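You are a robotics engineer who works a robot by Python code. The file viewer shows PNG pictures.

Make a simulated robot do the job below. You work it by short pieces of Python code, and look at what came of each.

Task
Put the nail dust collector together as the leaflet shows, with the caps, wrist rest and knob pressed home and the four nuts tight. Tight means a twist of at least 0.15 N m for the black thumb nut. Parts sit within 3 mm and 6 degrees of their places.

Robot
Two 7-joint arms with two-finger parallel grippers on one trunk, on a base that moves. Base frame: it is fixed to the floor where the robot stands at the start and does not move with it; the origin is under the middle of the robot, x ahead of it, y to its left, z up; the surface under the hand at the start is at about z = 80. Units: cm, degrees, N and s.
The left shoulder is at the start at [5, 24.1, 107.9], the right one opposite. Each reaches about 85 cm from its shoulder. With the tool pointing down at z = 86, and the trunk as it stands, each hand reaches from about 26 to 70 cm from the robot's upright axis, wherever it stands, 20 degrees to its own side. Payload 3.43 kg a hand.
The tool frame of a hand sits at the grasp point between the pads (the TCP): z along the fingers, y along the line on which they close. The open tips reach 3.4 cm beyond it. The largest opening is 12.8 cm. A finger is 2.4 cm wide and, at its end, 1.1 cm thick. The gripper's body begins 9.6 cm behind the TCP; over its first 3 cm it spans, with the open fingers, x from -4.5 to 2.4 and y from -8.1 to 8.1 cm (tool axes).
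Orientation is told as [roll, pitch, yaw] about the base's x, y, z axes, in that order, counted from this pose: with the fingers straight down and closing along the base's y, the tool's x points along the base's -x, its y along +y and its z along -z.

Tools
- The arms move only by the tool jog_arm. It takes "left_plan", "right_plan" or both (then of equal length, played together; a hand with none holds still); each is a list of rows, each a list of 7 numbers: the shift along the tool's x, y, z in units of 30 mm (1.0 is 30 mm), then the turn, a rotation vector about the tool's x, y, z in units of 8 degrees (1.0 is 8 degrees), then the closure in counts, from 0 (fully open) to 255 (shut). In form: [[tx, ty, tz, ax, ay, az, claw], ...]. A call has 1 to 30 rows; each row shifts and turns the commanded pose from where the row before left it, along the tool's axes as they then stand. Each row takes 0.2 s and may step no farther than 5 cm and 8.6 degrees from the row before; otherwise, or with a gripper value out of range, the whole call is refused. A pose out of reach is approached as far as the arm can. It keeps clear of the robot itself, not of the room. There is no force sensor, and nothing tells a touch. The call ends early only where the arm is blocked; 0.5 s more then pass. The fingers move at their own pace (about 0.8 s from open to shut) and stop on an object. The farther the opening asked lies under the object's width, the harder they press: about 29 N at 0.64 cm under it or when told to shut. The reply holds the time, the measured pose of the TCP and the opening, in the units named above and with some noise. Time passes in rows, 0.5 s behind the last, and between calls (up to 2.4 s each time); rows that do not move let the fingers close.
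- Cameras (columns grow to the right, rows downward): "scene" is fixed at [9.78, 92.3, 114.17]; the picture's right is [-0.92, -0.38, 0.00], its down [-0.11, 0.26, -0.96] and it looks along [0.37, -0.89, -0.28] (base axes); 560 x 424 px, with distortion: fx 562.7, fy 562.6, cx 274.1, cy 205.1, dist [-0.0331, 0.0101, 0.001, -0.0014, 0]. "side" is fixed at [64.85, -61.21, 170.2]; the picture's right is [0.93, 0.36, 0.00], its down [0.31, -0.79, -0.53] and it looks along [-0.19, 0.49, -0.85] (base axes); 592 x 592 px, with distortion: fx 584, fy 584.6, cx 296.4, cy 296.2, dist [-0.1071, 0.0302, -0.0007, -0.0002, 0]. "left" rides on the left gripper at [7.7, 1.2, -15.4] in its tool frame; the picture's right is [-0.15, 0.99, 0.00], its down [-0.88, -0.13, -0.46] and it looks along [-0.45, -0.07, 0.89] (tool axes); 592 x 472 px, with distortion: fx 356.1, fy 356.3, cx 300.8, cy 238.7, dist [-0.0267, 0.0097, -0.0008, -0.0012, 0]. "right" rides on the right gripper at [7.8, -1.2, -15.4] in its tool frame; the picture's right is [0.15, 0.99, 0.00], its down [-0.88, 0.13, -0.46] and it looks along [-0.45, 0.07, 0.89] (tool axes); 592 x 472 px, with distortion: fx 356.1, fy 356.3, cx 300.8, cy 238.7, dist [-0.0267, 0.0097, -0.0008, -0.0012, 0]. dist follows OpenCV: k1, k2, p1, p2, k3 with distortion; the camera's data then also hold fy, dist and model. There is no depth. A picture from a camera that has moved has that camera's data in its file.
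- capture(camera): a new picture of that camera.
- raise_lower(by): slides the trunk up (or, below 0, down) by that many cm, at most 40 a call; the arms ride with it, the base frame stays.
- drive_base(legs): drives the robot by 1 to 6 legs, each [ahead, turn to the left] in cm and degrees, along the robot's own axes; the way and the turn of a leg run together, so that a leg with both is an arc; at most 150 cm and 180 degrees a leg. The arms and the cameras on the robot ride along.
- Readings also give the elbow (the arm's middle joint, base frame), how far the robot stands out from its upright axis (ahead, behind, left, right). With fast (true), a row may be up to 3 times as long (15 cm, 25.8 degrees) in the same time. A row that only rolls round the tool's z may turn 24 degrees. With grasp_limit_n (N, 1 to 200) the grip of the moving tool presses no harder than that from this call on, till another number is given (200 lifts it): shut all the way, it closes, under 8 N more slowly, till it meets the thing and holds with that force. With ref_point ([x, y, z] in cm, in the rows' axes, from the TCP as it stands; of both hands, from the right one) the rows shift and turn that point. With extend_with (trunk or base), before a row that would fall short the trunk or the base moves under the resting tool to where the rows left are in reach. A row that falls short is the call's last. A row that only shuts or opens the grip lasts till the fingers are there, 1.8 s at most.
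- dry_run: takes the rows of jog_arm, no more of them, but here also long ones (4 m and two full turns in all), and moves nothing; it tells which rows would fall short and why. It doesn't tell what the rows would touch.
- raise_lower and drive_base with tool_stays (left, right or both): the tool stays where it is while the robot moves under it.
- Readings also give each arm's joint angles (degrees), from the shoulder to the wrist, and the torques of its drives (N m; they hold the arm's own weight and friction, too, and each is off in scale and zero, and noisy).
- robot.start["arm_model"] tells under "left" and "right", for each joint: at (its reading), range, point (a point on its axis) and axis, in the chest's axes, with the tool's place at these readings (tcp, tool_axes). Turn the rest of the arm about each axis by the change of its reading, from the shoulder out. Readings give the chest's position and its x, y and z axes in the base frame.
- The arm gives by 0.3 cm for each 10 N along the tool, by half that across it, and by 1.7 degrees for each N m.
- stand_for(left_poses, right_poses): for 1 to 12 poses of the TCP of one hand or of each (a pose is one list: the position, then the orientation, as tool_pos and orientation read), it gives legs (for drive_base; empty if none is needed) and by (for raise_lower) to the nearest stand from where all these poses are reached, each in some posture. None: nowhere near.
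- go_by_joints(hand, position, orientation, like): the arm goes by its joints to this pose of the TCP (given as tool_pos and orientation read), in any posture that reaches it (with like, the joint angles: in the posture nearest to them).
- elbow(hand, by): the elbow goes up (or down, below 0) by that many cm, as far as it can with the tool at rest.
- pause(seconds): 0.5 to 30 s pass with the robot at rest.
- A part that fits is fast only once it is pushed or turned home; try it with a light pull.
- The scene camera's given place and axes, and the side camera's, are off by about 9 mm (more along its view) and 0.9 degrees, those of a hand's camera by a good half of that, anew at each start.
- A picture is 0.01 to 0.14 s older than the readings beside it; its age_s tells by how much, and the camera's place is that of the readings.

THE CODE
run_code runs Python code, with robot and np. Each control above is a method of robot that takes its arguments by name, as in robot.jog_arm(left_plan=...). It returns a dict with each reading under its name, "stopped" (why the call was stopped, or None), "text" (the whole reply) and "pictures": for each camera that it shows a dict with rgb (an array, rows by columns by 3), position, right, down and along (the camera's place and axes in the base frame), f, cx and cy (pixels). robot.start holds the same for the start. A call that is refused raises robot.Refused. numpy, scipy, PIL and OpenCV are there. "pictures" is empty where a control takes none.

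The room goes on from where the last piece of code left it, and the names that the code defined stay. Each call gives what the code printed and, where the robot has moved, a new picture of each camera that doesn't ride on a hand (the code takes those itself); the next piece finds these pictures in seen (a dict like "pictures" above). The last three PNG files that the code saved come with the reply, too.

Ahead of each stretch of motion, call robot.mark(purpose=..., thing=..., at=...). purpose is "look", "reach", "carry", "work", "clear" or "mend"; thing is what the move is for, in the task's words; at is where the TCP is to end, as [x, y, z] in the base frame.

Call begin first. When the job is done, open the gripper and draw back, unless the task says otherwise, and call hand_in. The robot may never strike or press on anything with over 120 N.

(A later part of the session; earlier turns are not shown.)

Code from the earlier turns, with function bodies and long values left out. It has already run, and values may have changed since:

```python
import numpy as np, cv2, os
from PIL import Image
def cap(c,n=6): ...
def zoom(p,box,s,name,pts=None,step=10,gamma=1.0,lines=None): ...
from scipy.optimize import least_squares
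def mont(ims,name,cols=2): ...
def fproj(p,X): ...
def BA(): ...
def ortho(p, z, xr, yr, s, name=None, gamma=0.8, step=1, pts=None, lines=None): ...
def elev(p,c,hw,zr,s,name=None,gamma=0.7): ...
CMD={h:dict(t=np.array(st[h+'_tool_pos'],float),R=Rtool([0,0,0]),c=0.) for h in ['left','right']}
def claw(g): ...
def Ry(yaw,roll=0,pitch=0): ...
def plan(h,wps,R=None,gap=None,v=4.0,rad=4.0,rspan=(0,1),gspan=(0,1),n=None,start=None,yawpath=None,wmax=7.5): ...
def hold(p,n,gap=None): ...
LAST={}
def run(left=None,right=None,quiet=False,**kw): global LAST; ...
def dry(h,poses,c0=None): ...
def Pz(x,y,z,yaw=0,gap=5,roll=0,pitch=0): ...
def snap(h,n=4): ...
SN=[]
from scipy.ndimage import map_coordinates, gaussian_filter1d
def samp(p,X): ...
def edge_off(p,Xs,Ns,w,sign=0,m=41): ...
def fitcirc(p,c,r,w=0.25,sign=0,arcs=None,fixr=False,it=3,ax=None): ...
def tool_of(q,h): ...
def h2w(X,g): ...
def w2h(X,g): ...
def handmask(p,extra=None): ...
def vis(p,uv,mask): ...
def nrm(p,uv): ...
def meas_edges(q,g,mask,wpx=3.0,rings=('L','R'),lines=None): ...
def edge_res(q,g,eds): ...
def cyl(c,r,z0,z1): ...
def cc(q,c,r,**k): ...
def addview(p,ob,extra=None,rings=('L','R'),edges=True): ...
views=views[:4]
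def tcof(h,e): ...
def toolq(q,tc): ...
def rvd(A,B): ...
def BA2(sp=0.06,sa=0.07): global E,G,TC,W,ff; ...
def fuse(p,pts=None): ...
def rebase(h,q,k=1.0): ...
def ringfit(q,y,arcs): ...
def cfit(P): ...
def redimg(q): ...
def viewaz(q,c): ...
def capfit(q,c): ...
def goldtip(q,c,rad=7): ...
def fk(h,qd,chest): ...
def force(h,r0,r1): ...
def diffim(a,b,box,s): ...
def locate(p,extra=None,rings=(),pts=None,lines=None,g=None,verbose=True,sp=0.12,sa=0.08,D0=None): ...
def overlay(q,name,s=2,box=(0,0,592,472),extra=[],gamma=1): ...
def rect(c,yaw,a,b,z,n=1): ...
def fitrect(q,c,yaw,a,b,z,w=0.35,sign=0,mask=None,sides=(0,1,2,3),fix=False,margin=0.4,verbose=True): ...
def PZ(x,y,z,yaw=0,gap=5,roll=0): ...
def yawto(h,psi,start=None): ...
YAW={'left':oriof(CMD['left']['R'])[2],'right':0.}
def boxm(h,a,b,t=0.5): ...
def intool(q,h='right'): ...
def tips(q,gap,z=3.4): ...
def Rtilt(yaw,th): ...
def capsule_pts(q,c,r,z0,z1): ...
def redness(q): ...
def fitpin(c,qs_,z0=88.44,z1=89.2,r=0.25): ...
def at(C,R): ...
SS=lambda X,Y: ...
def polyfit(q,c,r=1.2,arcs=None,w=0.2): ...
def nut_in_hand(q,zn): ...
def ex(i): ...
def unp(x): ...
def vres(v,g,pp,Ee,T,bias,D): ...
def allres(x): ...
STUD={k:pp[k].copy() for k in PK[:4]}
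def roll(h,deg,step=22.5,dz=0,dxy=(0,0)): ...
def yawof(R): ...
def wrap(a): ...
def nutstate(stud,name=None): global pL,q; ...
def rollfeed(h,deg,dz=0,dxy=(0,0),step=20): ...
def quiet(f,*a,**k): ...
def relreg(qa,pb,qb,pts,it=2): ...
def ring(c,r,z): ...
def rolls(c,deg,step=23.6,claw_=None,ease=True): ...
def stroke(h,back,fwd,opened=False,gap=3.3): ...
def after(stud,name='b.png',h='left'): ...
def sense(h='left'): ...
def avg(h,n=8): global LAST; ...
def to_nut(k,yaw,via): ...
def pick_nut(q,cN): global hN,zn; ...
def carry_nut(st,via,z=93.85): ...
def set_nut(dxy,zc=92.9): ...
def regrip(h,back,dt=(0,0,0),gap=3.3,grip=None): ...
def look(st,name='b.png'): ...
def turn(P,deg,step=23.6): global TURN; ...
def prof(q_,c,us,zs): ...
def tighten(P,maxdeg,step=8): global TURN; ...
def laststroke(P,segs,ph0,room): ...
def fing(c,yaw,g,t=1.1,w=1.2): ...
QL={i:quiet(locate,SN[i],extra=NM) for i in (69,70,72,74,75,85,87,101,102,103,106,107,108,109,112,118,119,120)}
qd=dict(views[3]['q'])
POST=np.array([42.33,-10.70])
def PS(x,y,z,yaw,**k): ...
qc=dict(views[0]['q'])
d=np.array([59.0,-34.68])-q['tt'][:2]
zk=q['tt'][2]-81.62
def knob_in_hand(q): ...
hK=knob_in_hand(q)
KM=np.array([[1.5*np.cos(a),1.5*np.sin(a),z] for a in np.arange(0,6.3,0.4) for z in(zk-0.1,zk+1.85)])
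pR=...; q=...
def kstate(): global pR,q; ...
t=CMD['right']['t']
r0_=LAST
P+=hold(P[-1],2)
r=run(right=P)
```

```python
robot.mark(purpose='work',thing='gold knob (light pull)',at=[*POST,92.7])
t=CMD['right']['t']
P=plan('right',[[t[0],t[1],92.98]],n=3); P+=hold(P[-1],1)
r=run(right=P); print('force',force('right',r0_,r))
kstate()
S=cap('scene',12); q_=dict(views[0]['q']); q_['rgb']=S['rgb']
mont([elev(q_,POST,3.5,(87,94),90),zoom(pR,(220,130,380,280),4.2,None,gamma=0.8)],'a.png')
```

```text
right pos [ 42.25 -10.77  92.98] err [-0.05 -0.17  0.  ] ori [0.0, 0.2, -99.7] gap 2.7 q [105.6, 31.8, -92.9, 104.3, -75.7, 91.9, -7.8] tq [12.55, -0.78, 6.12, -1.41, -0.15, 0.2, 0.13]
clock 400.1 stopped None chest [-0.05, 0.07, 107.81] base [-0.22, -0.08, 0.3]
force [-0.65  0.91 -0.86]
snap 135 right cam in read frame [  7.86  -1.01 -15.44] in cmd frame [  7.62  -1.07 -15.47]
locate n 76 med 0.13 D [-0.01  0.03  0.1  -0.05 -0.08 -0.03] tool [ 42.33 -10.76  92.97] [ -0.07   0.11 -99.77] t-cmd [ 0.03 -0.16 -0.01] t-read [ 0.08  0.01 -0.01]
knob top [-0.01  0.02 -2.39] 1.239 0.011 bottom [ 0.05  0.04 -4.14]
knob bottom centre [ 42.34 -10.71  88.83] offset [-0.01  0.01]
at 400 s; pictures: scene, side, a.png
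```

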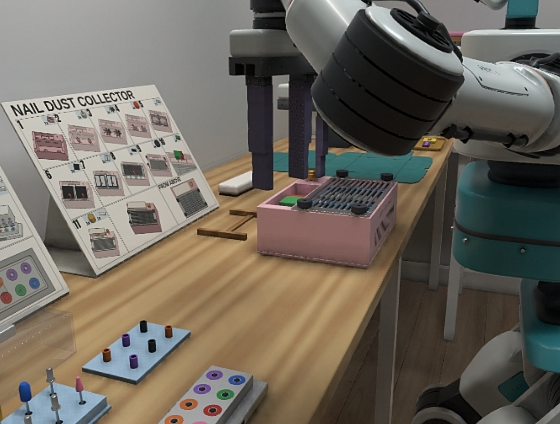

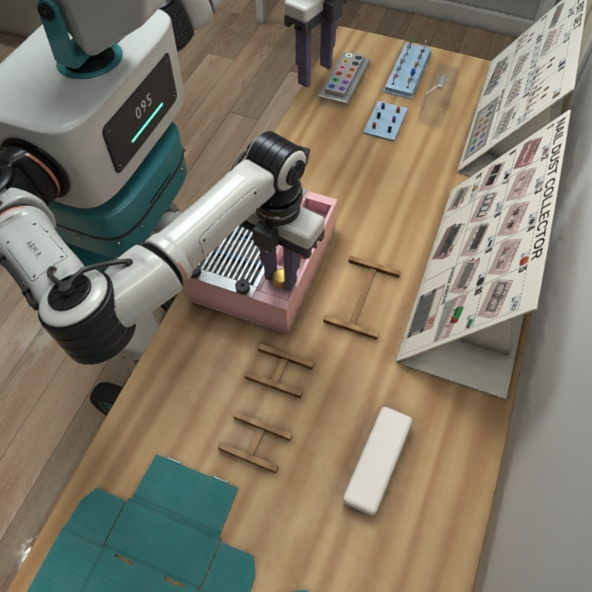

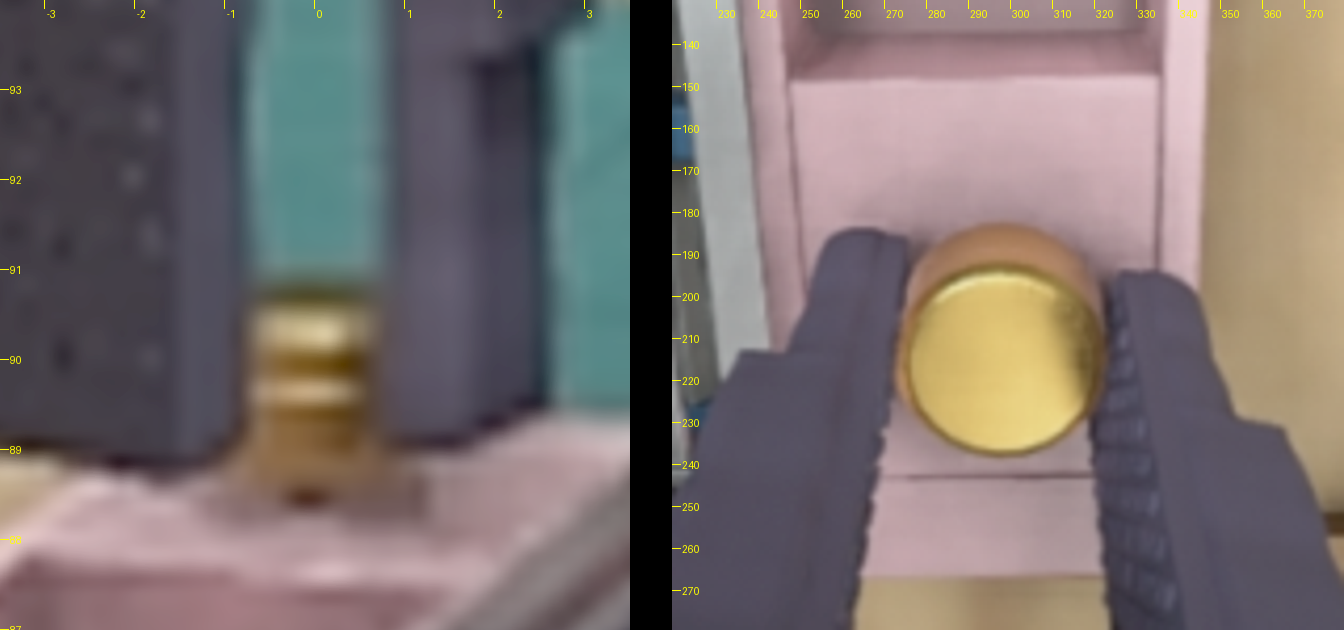

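```python
robot.mark(purpose='mend',thing='gold knob (lift clear and press home again)',at=[*POST,92.4])
t=CMD['right']['t']
r=run(right=plan('right',[[t[0],t[1],93.95]],n=3)); r0_=r
r=run(right=plan('right',[[t[0],t[1]+0.02,93.05]],n=3)); f=force('right',r0_,r); print('force',f)
if r['right_tool_pos'][2]<93.25:
    P=plan('right',[[t[0],t[1]+0.02,90.85]],n=5)
    r=run(right=P); print('force',force('right',r0_,r))
kstate()
S=cap('scene',12); q2_=dict(views[0]['q']); q2_['rgb']=S['rgb']
mont([elev(q2_,POST,3.5,(87,94),90),zoom(pR,(220,130,380,280),4.2,None,gamma=0.8)],'a.png')
```

```text
right pos [ 42.3  -10.66  93.91] err [ 0.   -0.06 -0.04] ori [0.1, 0.1, -99.7] gap 2.7 q [106.4, 31.7, -92.2, 103.8, -74.9, 92.9, -8.0] tq [12.49, -1.0, 6.53, -1.7, 0.1, 0.05, -0.01]
clock 401.0 stopped None chest [-0.05, 0.06, 107.81] base [-0.22, -0.08, 0.3]
right pos [ 42.3  -10.66  92.88] err [ 0.   -0.08 -0.17] ori [0.1, 0.1, -99.7] gap 2.7 q [105.5, 31.6, -92.8, 104.3, -75.8, 92.0, -7.6] tq [11.84, -1.0, 6.16, -1.24, 0.07, -0.13, 0.08]
clock 402.0 stopped None chest [-0.05, 0.06, 107.81] base [-0.22, -0.08, 0.3]
force [-0.23 -0.67  1.89]
right pos [ 42.31 -10.69  92.04] err [ 0.01 -0.11  1.19] ori [0.1, 0.2, -100.0] gap 2.7 q [105.2, 31.8, -94.2, 104.6, -76.4, 90.4, -7.7] tq [3.78, -1.58, -0.83, 0.37, -0.57, -0.63, 0.02]
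clock 403.2 stopped None chest [-0.22, 0.01, 107.87] base [-0.22, -0.08, 0.3]
force [-3.15 -1.91 25.76]
snap 136 right cam in read frame [  7.86  -1.17 -15.37] in cmd frame [  7.7   -1.16 -16.59]
locate n 75 med 0.13 D [ 0.05  0.14  0.02 -0.02 -0.05 -0.  ] tool [ 42.32 -10.71  92.08] [   0.07    0.14 -100.03] t-cmd [ 0.02 -0.13  1.23] t-read [ 0.01 -0.02  0.04]
knob top [ 0.2   0.06 -2.39] 1.271 0.01 bottom [ 0.21  0.05 -4.14]
knob bottom centre [ 42.33 -10.66  87.94] offset [-0.   -0.04]
at 403 s; pictures: scene, side, a.png
```

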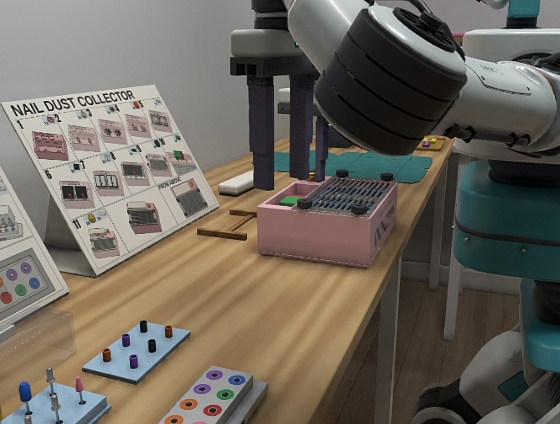

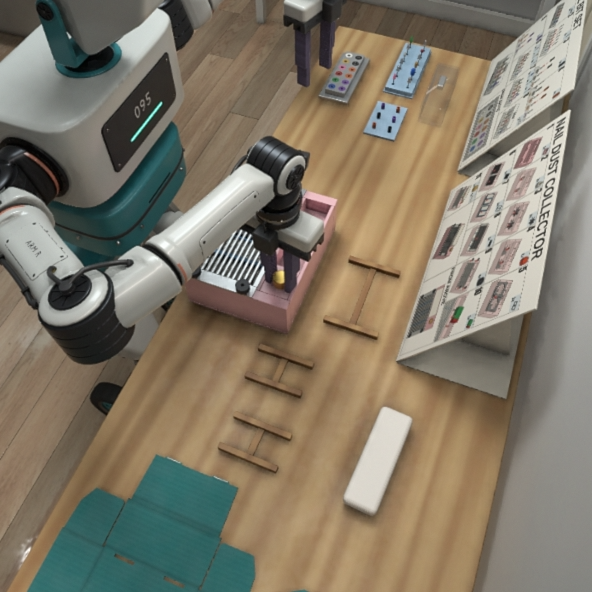

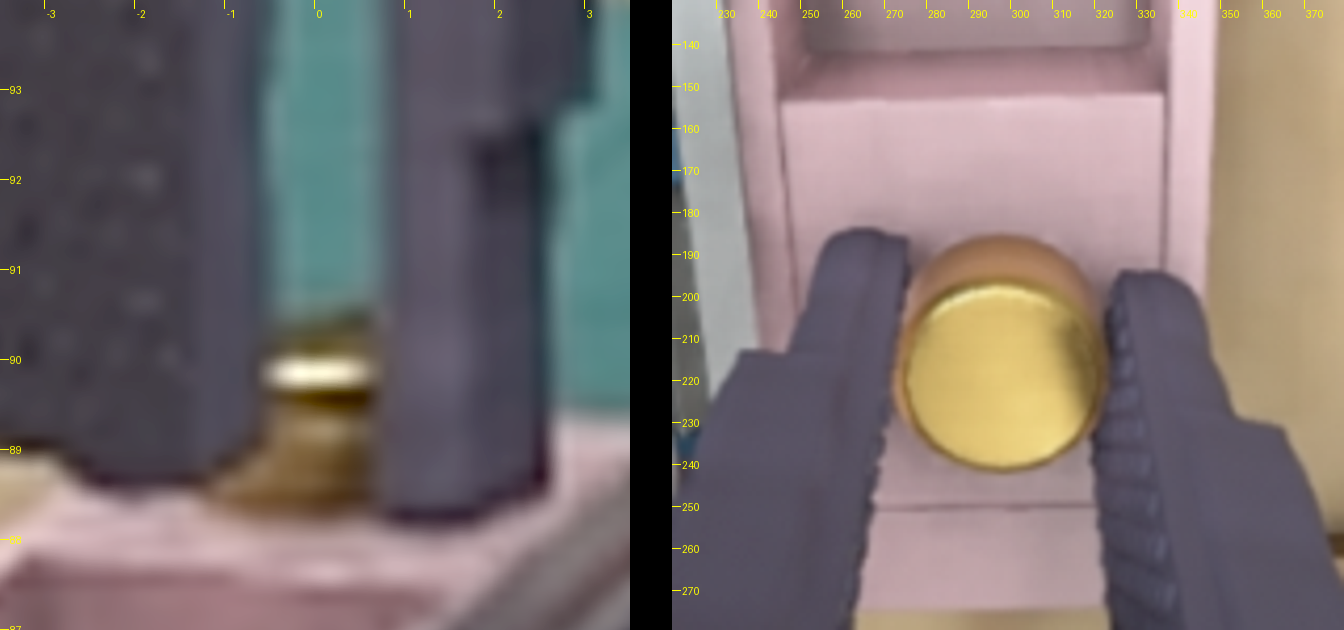

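```python
robot.mark(purpose='work',thing='gold knob (light pull)',at=[*POST,92.2])
t=CMD['right']['t']
P=plan('right',[[t[0],t[1],92.36]],n=4); P+=hold(P[-1],1)
r=run(right=P); print('force',force('right',r0_,r))
kstate()
S=cap('scene',12); q3_=dict(views[0]['q']); q3_['rgb']=S['rgb']
mont([elev(x,POST,2.5,(87.5,92),90) for x in (q_,q2_,q3_)],'a.png',cols=3)
```

```text
right pos [ 42.32 -10.69  92.04] err [ 0.02 -0.11 -0.32] ori [0.1, 0.1, -99.9] gap 2.68 q [105.4, 31.9, -94.0, 104.9, -76.3, 90.6, -7.5] tq [14.41, -0.43, 8.4, -1.73, 0.0, 0.23, 0.03]
clock 404.3 stopped None chest [-0.03, -0.01, 107.74] base [-0.22, -0.08, 0.3]
force [-0.    0.78 -5.84]
snap 137 right cam in read frame [  7.85  -1.17 -15.38] in cmd frame [  7.72  -1.17 -15.07]
locate n 74 med 0.17 D [ 0.05  0.15 -0.01 -0.02 -0.07 -0.02] tool [ 42.32 -10.7   92.11] [  0.04   0.07 -99.9 ] t-cmd [ 0.02 -0.12 -0.25] t-read [-0.   -0.01  0.07]
knob top [ 0.2   0.05 -2.39] 1.27 0.011 bottom [ 0.21  0.05 -4.14]
knob bottom centre [ 42.33 -10.66  87.97] offset [ 0.   -0.04]
at 404 s; pictures: scene, side, a.png
```

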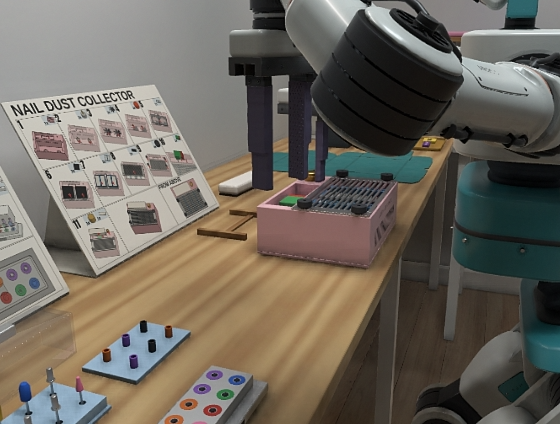

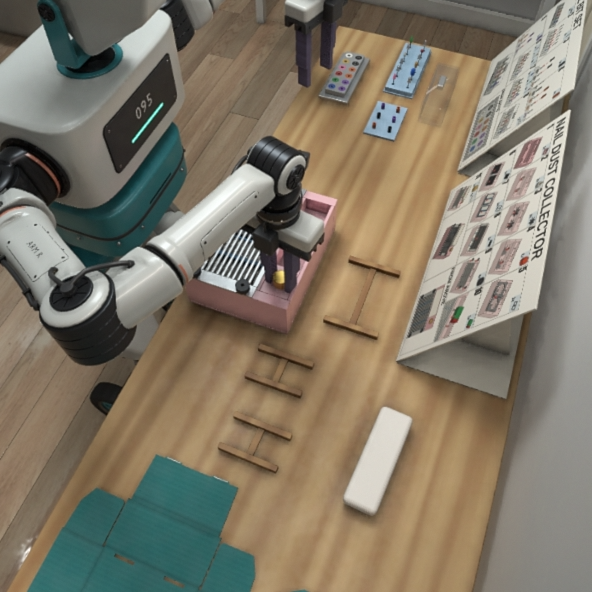

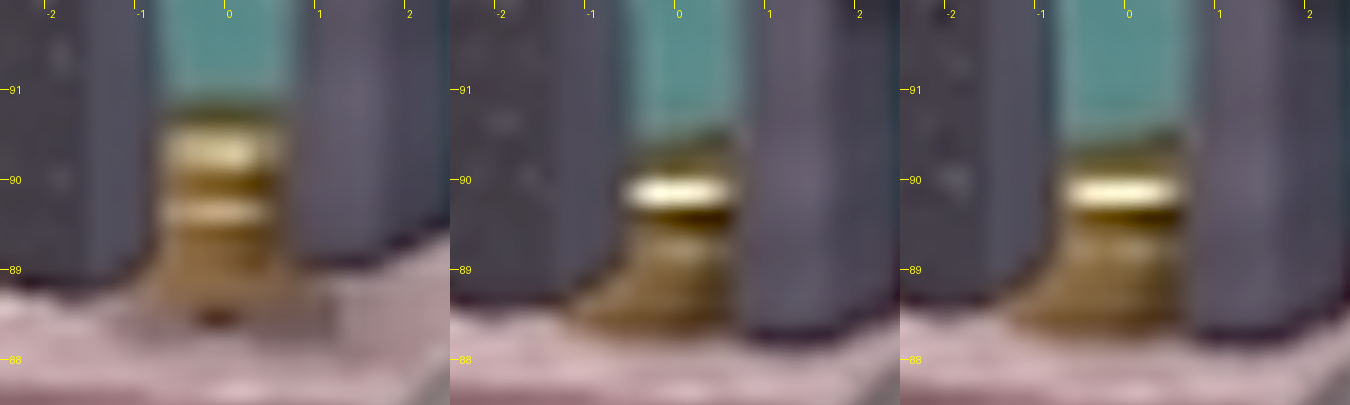

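```python
QL[132]=quiet(locate,SN[132],extra=KM); QL[137]=quiet(locate,SN[137],extra=KM)
for i in (123,124,130,131): QL[i]=quiet(fuse,SN[i])
mont([zoom(SN[132],(470,260,592,372),5.5,None,gamma=0.6),zoom(SN[130],(350,150,480,290),4.6,None,gamma=0.7),zoom(SN[124],(360,0,592,260),2.6,None,gamma=0.7),zoom(qc,(212,160,275,200),10.5,None,gamma=0.7)],'a.png')
mont([ortho(QL[i],z,(62,71),(-27,-20),65,None,gamma=0.7) for i in (132,124) for z in (79.87,80.4,82.2)],'b.png',cols=3)
```

```text
at 404 s; pictures: a.png, b.png
```

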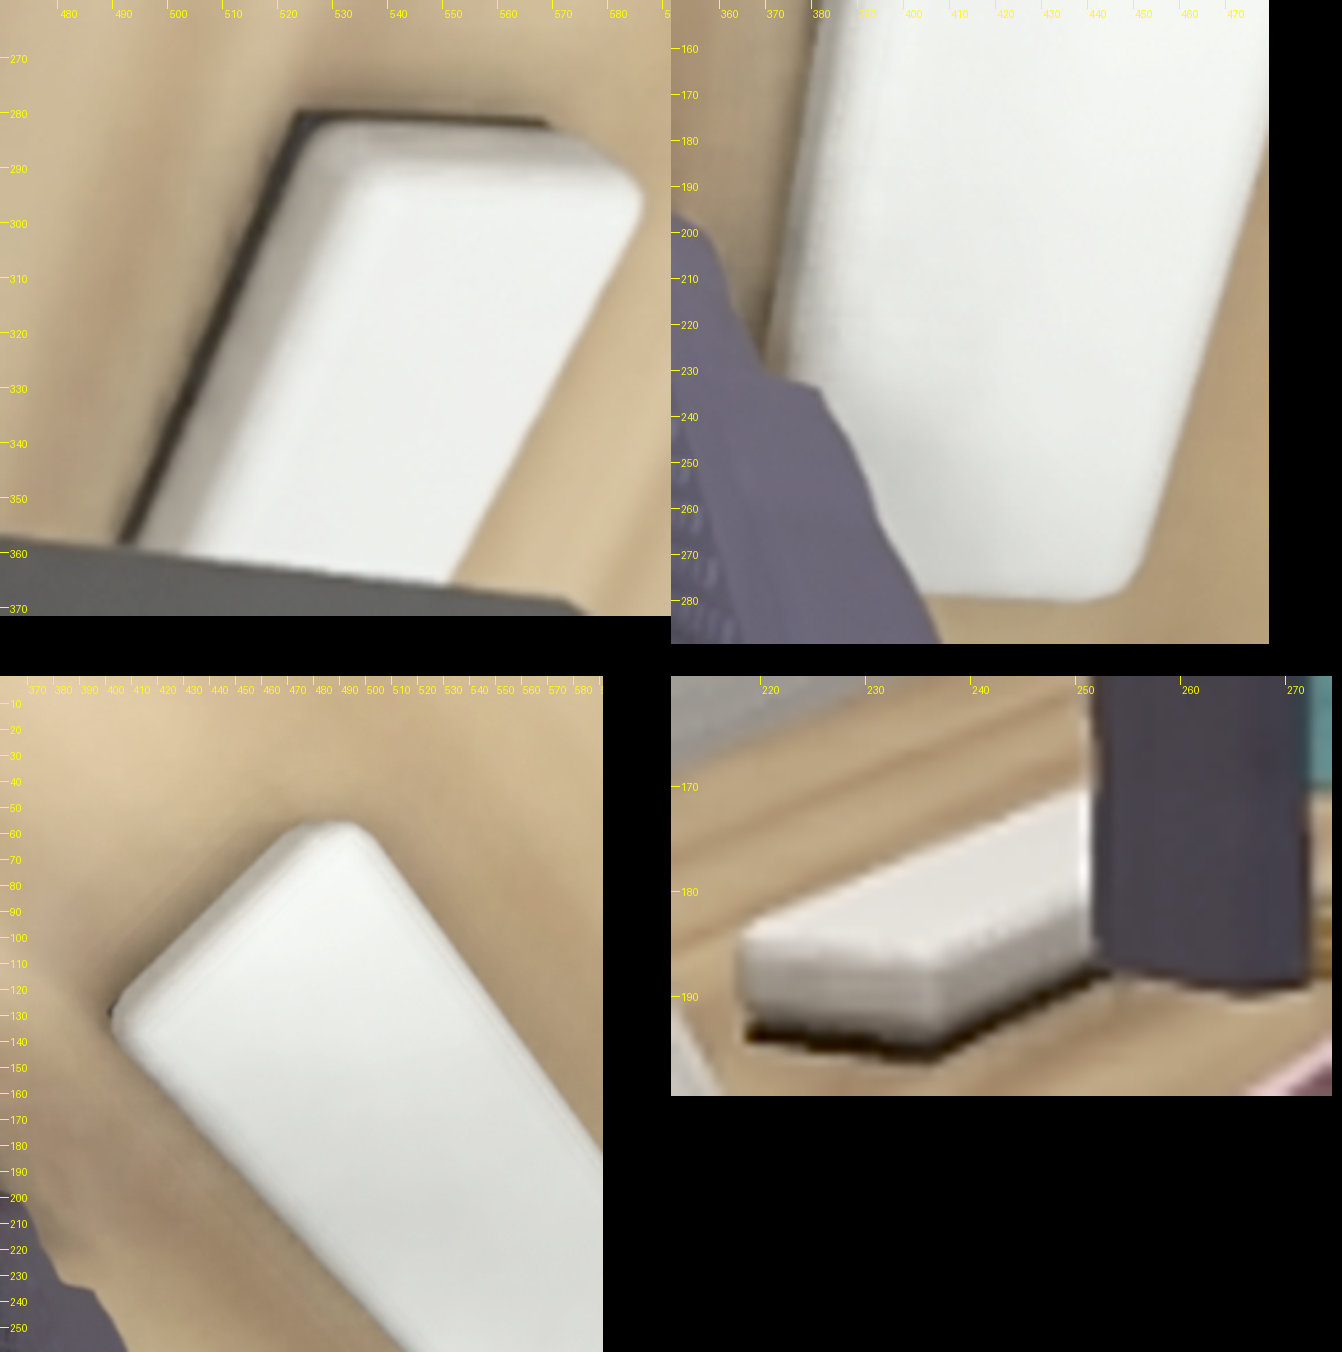

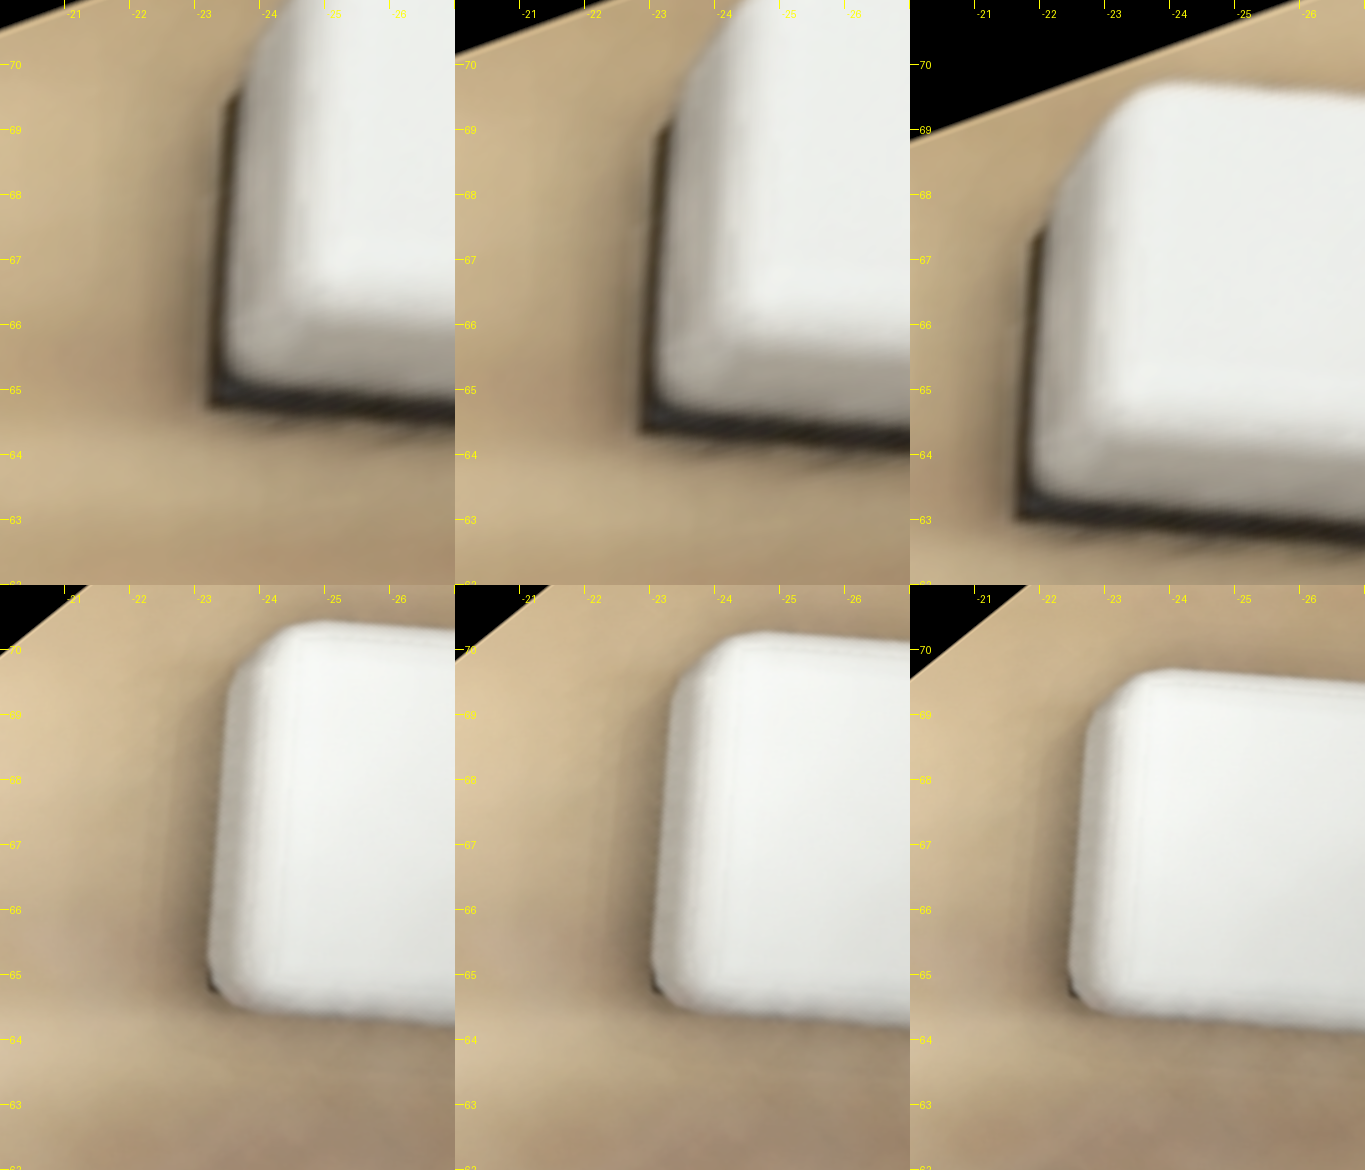

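```python
WR=np.array([66.54,-31.05]); ywr=-94.3; ty=Ry(ywr)[:2,1]; TG=WR-1.8*ty; print(TG)
robot.mark(purpose='clear',thing='gold knob',at=[*POST,96])
t=CMD['right']['t']; c=dict(CMD['right']); c['c']=claw(4.0)
run(right=[c],quiet=True); pK=snap('right')
robot.mark(purpose='reach',thing='wrist rest',at=[*TG,84.7])
P=plan('right',[[t[0],t[1],96.6],[TG[0]-1.5,TG[1]+1.3,94],[*TG,90],[*TG,86.9]],R=Ry(ywr),gap=10.0,v=3.4,rad=[2.2,4,2],rspan=(0.15,0.9),gspan=(0.15,0.7))
print(np.round([p['t'] for p in P],1).tolist()); tx=dry('right',P+[dict(P[-1],t=np.array([*TG,84.7]))]); print(tx)
if 'every row' in tx:
    r=run(right=P); YAW['right']=ywr
    pR=snap('right'); q=fuse(pR); Image.fromarray(pR['rgb']).resize((888,708)).save('a.png')
    x=fitrect(q,WR,-4.3,5.3,16.4,81.6,w=0.4,margin=1.0)
```

```text
[ 64.75 -30.92]
snap 138 right cam in read frame [  7.91  -1.   -15.36] in cmd frame [  7.76  -1.11 -15.51]
[[42.3, -10.6, 92.8], [42.3, -10.6, 94.0], [42.6, -10.9, 95.9], [44.6, -12.7, 96.3], [47.0, -14.8, 96.0], [49.4, -17.0, 95.7], [51.8, -19.2, 95.4], [54.1, -21.3, 95.1], [56.5, -23.5, 94.8], [58.9, -25.7, 94.5], [61.3, -27.8, 94.2], [63.4, -29.8, 92.9], [64.5, -30.7, 90.5], [64.7, -30.9, 88.5], [64.7, -30.9, 87.3], [64.7, -30.9, 86.9]]
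every row is in reach
right pos [ 64.65 -30.81  86.95] err [-0.1   0.11  0.05] ori [0.3, -0.1, -94.3] gap 10.04 q [94.4, 20.6, -96.9, 29.0, -83.5, 90.8, -77.5] tq [16.95, -0.22, 3.19, -0.39, 0.05, -0.09, 0.13]
clock 408.7 stopped None chest [0.0, 0.02, 107.65] base [-0.22, -0.08, 0.3]
snap 139 right cam in read frame [  7.62  -0.95 -15.42] in cmd frame [  7.74  -1.13 -15.45]
fuse tool [ 64.74 -30.89  86.97] [  0.25  -0.12 -94.3 ] t-cmd [-0.01  0.03  0.07]
rect c 66.60 -31.15 yaw -4.27 size 5.44 16.54 med 0.006 n [59 59  1 14]
at 409 s; pictures: scene, side, a.png
```

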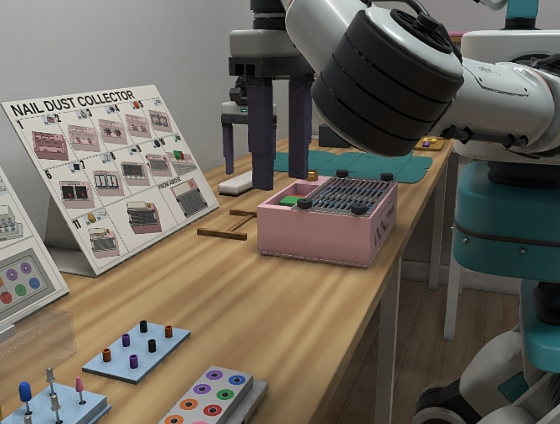

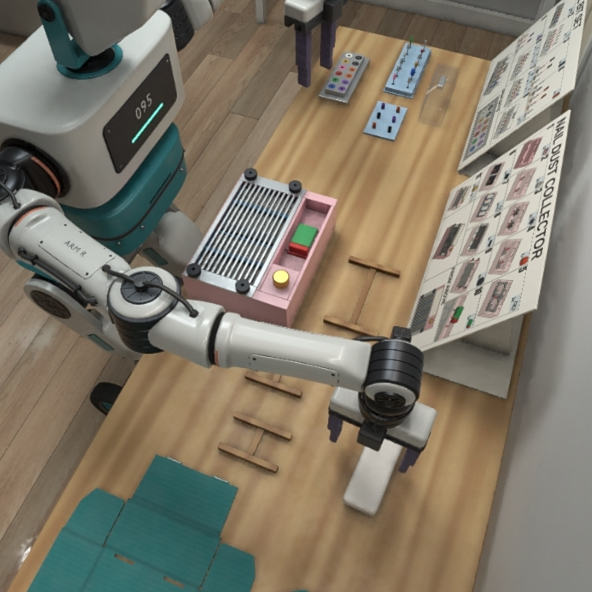

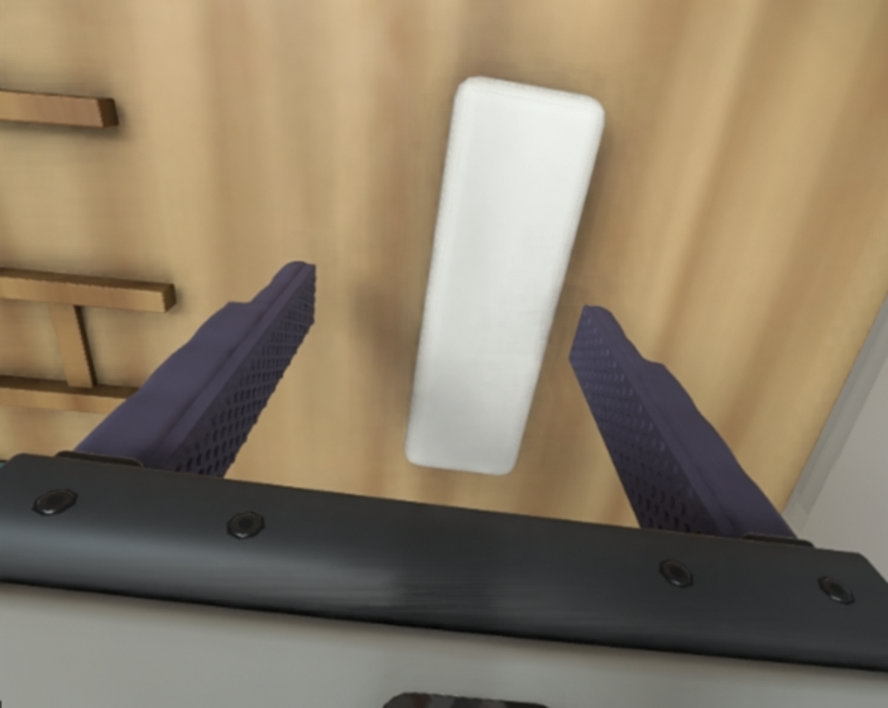

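```python
t=CMD['right']['t']
P=plan('right',[[t[0],t[1],84.66]],n=3)
P+=[dict(P[-1],c=claw(g)) for g in (8.9,7.8,6.7,5.6)]+[dict(P[-1],c=255.0)]
r=run(right=P)
pR=snap('right'); q=fuse(pR); zw=q['tt'][2]-81.7
def wr_in_hand(q,name=None):
    it=intool(q,'right'); m=handmask(q)
    # frame of intool: x = -tool x, y = tool y
    x=fitrect(it,[0,0],90,5.4,16.5,-zw,w=0.4,margin=1.0,mask=m)
    if name: ortho(it,-zw,(-9.5,9.5),(-4.5,4.5),48,name,gamma=0.9)
    return x
xw=wr_in_hand(q,'b.png'); print('zw',zw)
Image.fromarray(pR['rgb']).resize((888,708)).save('a.png')
```

```text
right pos [ 64.78 -30.99  84.75] err [ 0.03 -0.07  0.09] ori [0.3, -0.2, -94.3] gap 5.31 q [92.4, 20.9, -97.0, 29.5, -83.8, 88.7, -77.2] tq [16.61, -0.04, 3.26, -0.62, 0.06, -0.01, 0.05]
clock 411.5 stopped None chest [0.0, 0.03, 107.65] base [-0.22, -0.08, 0.3]
snap 140 right cam in read frame [  7.84  -1.07 -15.32] in cmd frame [  7.82  -1.1  -15.38]
fuse tool [ 64.81 -30.92  84.71] [  0.26  -0.17 -94.28] t-cmd [ 0.06 -0.01  0.05]
rect c 0.07 0.02 yaw 89.48 size 5.40 16.50 med 0.003 n [38 41  0 14]
zw 3.0067731941828555
at 412 s; pictures: scene, side, b.png, a.png
```

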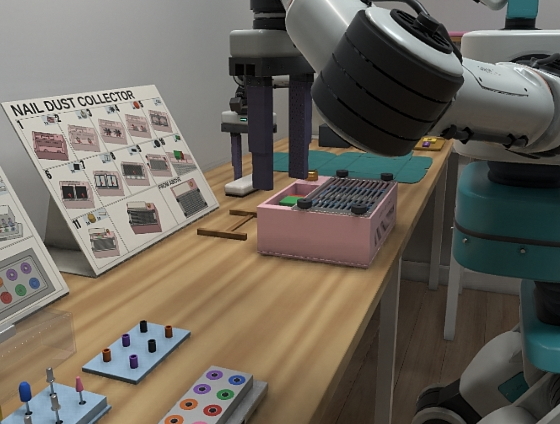

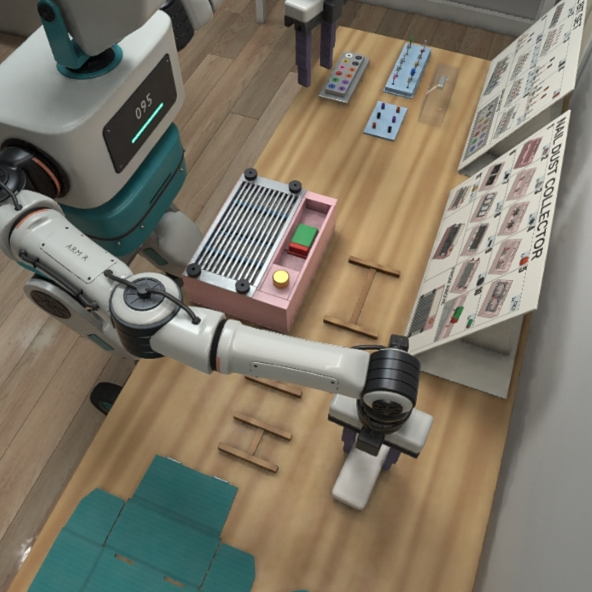

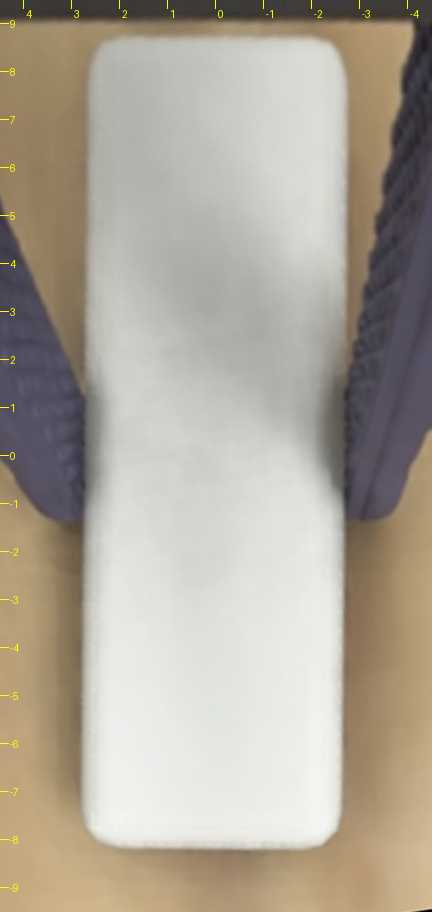

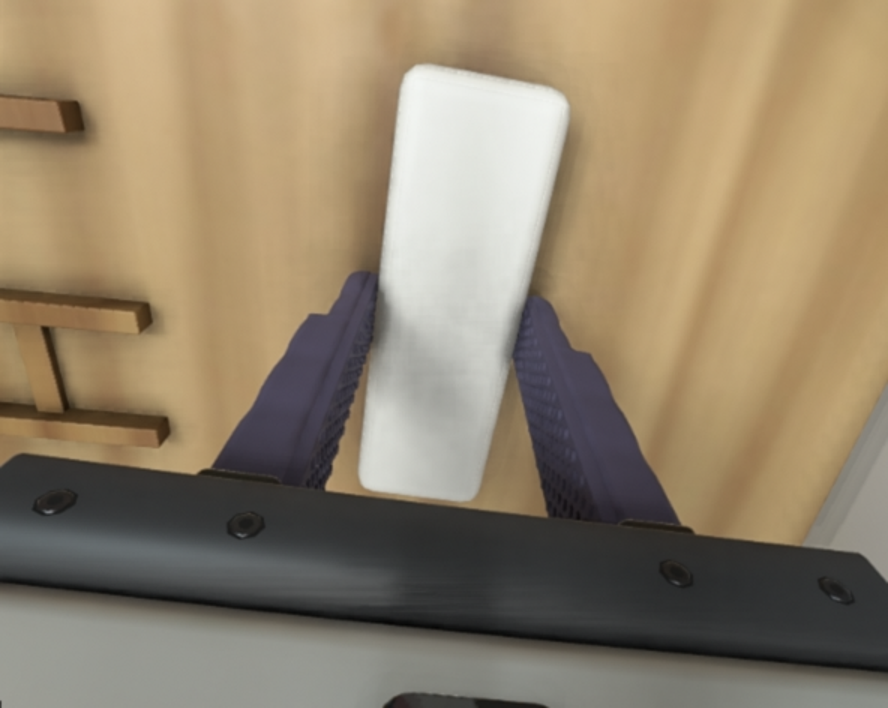

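```python
from scipy.spatial import ConvexHull
_sp=np.array([[np.cos(a)*np.cos(e),np.sin(a)*np.cos(e),np.sin(e)] for a in np.radians(np.arange(0,360,7.5)) for e in np.radians(np.arange(-90,91,7.5))])
def rbox(x,y,yaw,a,b,r,zt,h=2.0):
    ca,sa=np.cos(np.radians(yaw)),np.sin(np.radians(yaw)); R=np.array([[ca,-sa,0],[sa,ca,0],[0,0,1]])
    C=np.array([[i*(a/2-r),j*(b/2-r),z] for i in(-1,1) for j in(-1,1) for z in(zt-r,zt-h+r)])
    return (C[:,None]+r*_sp[None]).reshape(-1,3)@R.T+[x,y,0]
def sil_meas(q,X,mask,w=4):
    uv=fproj(q,X); ok=np.isfinite(uv).all(1)&(np.abs(uv-300)<900).all(1); uv=uv[ok]
    hl=uv[ConvexHull(uv).vertices]; P=[];N=[]
    for p0,p1 in zip(hl,np.roll(hl,-1,0)):
        L=np.linalg.norm(p1-p0); n=np.array([p1[1]-p0[1],p0[0]-p1[0]])/L
        for s in np.arange(np.random.rand()*3,L,3): P.append(p0+(p1-p0)*s/L); N.append(n)
    P=np.array(P);N=np.array(N); k=vis(q,P,mask); P,N=P[k],N[k]
    ts=np.linspace(-w,w,8*w+1); S=P[:,None]+N[:,None]*ts[None,:,None]
    I=map_coordinates(q['rgb'][...,2].astype(float),[S[...,1],S[...,0]],order=1)
    g=-gaussian_filter1d(I,2,axis=1,order=1,mode='nearest'); j=g.argmax(1); ok=(j>0)&(j<len(ts)-1)&(g.max(1)>1.5); j=np.clip(j,1,len(ts)-2); i=np.arange(len(j))
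    dd=0.5*(g[i,j-1]-g[i,j+1])/np.minimum(g[i,j-1]-2*g[i,j]+g[i,j+1],-1e-6)
    return (P+N*(ts[j]+dd*0.25)[:,None])[ok],N[ok]
def sil_res(q,X,P,N):
    uv=fproj(q,X); uv=uv[(np.abs(uv-300)<900).all(1)]; hl=uv[ConvexHull(uv).vertices]
    return (hl@N.T).max(0)-(P*N).sum(1)
QL[139]=quiet(fuse,SN[139]); QL[140]=q
VS=[(QL[139],handmask(QL[139])),(dict(qd,cam='side'),np.zeros((592,592),bool)),(QL[132],handmask(QL[132],KM))]
itq=intool(q,'right'); mq=handmask(q)
x=np.array([66.55,-31.17,-4.3,5.4,16.6,0.6,82.3, 0.14,0.02,89.5]+[0,0]*2)
for it_ in range(3):
    def models(x): return [rbox(*x[:7]),rbox(x[0]+x[10],x[1]+x[11],*x[2:7]),rbox(x[0]+x[12],x[1]+x[13],*x[2:7]),rbox(x[7],x[8],x[9],x[3],x[4],x[5],x[6]-q['tt'][2])]
    QS=VS+[(itq,mq)]
    M=[sil_meas(qq,X,m,w=4 if it_==0 else 2) for (qq,m),X in zip(QS,models(x))]
    def res(x): return np.concatenate([sil_res(qq,X,*pn) for (qq,m),X,pn in zip(QS,models(x),M)]+[x[10:]/0.08,[(x[6]-82.3)/0.1]])
    s=least_squares(res,x,loss='soft_l1',f_scale=0.3,diff_step=None,x_scale=0.1); x=s.x
    print(np.round(x,2).tolist(),np.median(np.abs(s.fun)).round(2),[len(p) for p,n in M])
WM=x.copy()
```

```text
[66.53, -31.11, -4.83, 5.14, 16.42, 0.54, 82.65, 0.06, -0.0, 90.04, 0.01, -0.02, -0.15, 0.07] 0.15 [224, 92, 67, 174]
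[66.52, -31.14, -5.42, 5.12, 16.47, 0.51, 82.57, 0.09, -0.0, 89.5, 0.03, -0.0, -0.12, -0.0] 0.27 [223, 91, 64, 177]
[66.53, -31.14, -4.75, 5.07, 16.46, 0.5, 82.56, 0.08, 0.01, 90.18, 0.02, -0.0, -0.15, -0.01] 0.22 [218, 94, 72, 175]
at 412 s; pictures: none, as the robot has not moved
```

```python
BAY=np.array([42.03,0.48]); yw=-89.4; hW=np.array([-0.11,0.02,4.84])
tg=BAY-(Ry(yw)@hW)[:2]+np.array([-0.02,0.12]); print(tg)
robot.mark(purpose='carry',thing='wrist rest',at=[*tg,92.9])
t=CMD['right']['t']
P=plan('right',[[t[0]-0.3,t[1]+0.2,89],[58,-21.5,96.6],[*tg,96.6],[*tg,93.95]],R=Ry(yw),v=3.4,rad=[3,6,2.0],rspan=(0.1,0.85))
print(np.round([p['t'] for p in P],1).tolist()); tx=dry('right',P); print(tx)
WMK=np.array([[x_,y_,z_] for x_ in(-8.6,8.4) for y_ in(-2.85,2.85) for z_ in(2.3,4.9)])
def wstate():
    global pR,q,xw
    pR=snap('right'); q=locate(pR,extra=WMK); overlay(q,'n1.png',s=1.5); xw=wr_in_hand(q)
    c=q['tt']+q['tR']@np.array([-(xw[0]+0.04),xw[1],4.84]); print('plug bottom centre',c,'offset',BAY-c[:2],'yaw err',wrap(yawof(q['tR'])+xw[2]-0.08))
if 'every row' in tx:
    r=run(right=P); YAW['right']=yw; wstate()
```

```text
[41.99  0.71]
[[64.7, -30.9, 85.0], [64.7, -30.9, 86.0], [64.4, -30.6, 87.7], [63.7, -29.6, 89.7], [62.3, -27.6, 91.6], [60.7, -25.4, 93.4], [59.1, -23.0, 95.0], [57.3, -20.5, 96.0], [55.4, -17.9, 96.5], [53.5, -15.3, 96.6], [51.6, -12.6, 96.6], [49.7, -10.0, 96.6], [47.8, -7.3, 96.6], [45.9, -4.7, 96.6], [44.1, -2.2, 96.6], [42.7, -0.3, 96.5], [42.0, 0.6, 95.3], [42.0, 0.7, 94.3], [42.0, 0.7, 94.0]]
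every row is in reach
right pos [41.99  0.64 93.86] err [ 0.   -0.07 -0.09] ori [0.0, 0.2, -89.6] gap 5.31 q [105.3, 11.9, -90.9, 91.3, -74.9, 91.9, -11.0] tq [12.96, 1.21, 6.36, -1.45, -0.04, -0.09, 0.07]
clock 415.6 stopped None chest [0.06, 0.07, 107.79] base [-0.22, -0.08, 0.3]
snap 141 right cam in read frame [  7.88  -1.24 -15.38] in cmd frame [  7.76  -1.21 -15.32]
locate n 13 med 0.09 D [ 0.04  0.13  0.07 -0.06  0.   -0.11] tool [41.93  0.63 93.86] [ -0.02   0.1  -89.51] t-cmd [-0.05 -0.08 -0.09] t-read [-0.06 -0.01 -0.  ]
rect c 0.11 -0.05 yaw 89.48 size 5.55 16.50 med 0.006 n [35 42  0 15]
plug bottom centre [41.88  0.48 89.02] offset [ 0.15 -0.  ] yaw err -0.10708554258079062
at 416 s; pictures: scene, side, n1.png
```

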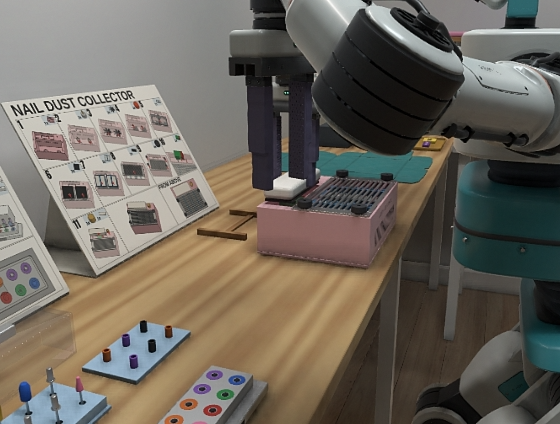

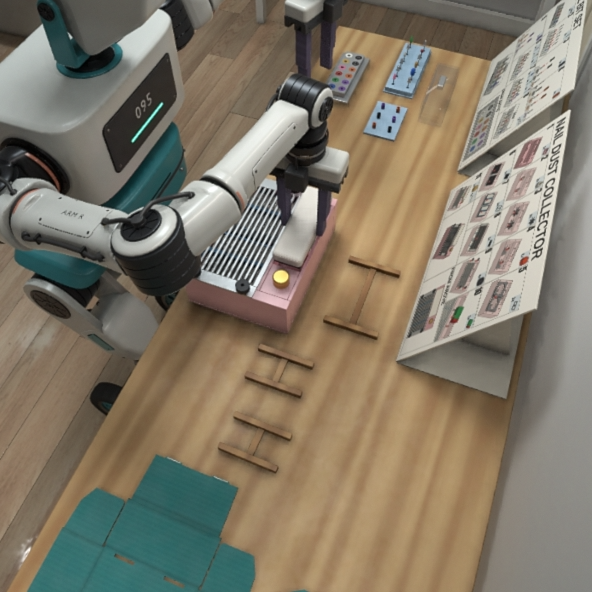

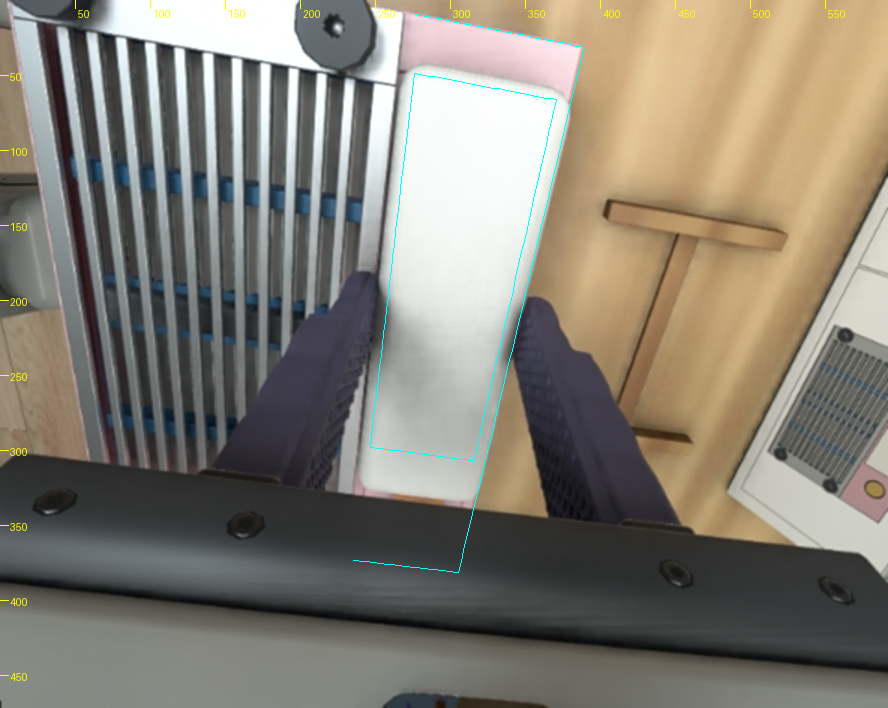

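```python
print('nut fl',fitcirc(q,[*STUD['fl'],90.0],0.28,sign=1,w=0.3)[:2],fitcirc(q,[*STUD['fl'],90.0],1.22,w=0.2,arcs=[(170,370)])[:2])
ys=np.arange(8.9,10.05,0.1); X=np.c_[0*ys+45.11,ys,0*ys+88.43]; print('x5 edge',np.round(edge_off(q,X,np.tile([1,0,0],(len(X),1)),0.3)[0],2))
xs=np.arange(39.6,44.9,0.4); X=np.c_[xs,0*xs+10.26,0*xs+88.43]; print('y3 edge',np.round(edge_off(q,X,np.tile([0,1,0],(len(X),1)),0.3)[0],2))
# grille bars: direction check against an earlier, well located picture
for qq in (q,QL[132],QL[128],QL[70]):
    ys=np.arange(-6,7,0.5); X=np.c_[0*ys+33.8,ys,0*ys+88.74]; m=vis(qq,fproj(qq,X),handmask(qq)); o,s_=edge_off(qq,X,np.tile([1,0,0],(len(X),1)),0.3,sign=-1); k=m&(s_>3)
    if k.sum()>5: print('bar edge',np.polyfit(ys[k],33.8+o[k],1).round(4).tolist(),k.sum())
it=intool(q,'right'); print(fitrect(it,[0.07,0.02],89.48,5.4,16.5,-zw,w=0.15,margin=1.0,mask=handmask(q),sides=(1,3),fix=True))
Sd2=cap('side',10); qd2=dict(views[3]['q']); qd2['rgb']=Sd2['rgb']; Sc2=cap('scene',10); qc2=dict(views[0]['q']); qc2['rgb']=Sc2['rgb']
bay=np.array([[39.5,-7.55,88.43],[44.56,-7.55,88.43],[44.56,8.51,88.43],[39.5,8.51,88.43],[39.5,-7.55,88.43]])
mont([zoom(qd2,(255,185,345,300),7,None,lines=[fproj(qd2,bay)]),zoom(qc2,(245,165,335,220),7,None,lines=[fproj(qc2,bay)])],'a.png')
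ortho(q,88.43,(35,47),(3,11.5),80,'b.png',lines=[bay])
```

```text
nut fl (array([36.98,  9.38, 90.  ]), np.float64(0.32400350649969556)) (array([37.01,  9.4 , 90.  ]), np.float64(1.2809706663870895))
x5 edge [-0.1  -0.1  -0.11 -0.11 -0.11 -0.1  -0.12 -0.12 -0.12 -0.12 -0.11 -0.12]
y3 edge [-0.01  0.01  0.01  0.    0.01  0.    0.01  0.01  0.01  0.01  0.    0.    0.01  0.01]
bar edge [-0.0043, 33.7069] 19
bar edge [-0.0033, 33.7651] 11
bar edge [-0.0019, 33.664] 17
rect c 0.11 0.02 yaw 89.43 size 5.40 16.50 med 0.005 n [ 0 42  0 14]
[ 0.11  0.02 89.43  5.4  16.5 ]
at 416 s; pictures: a.png, b.png
```

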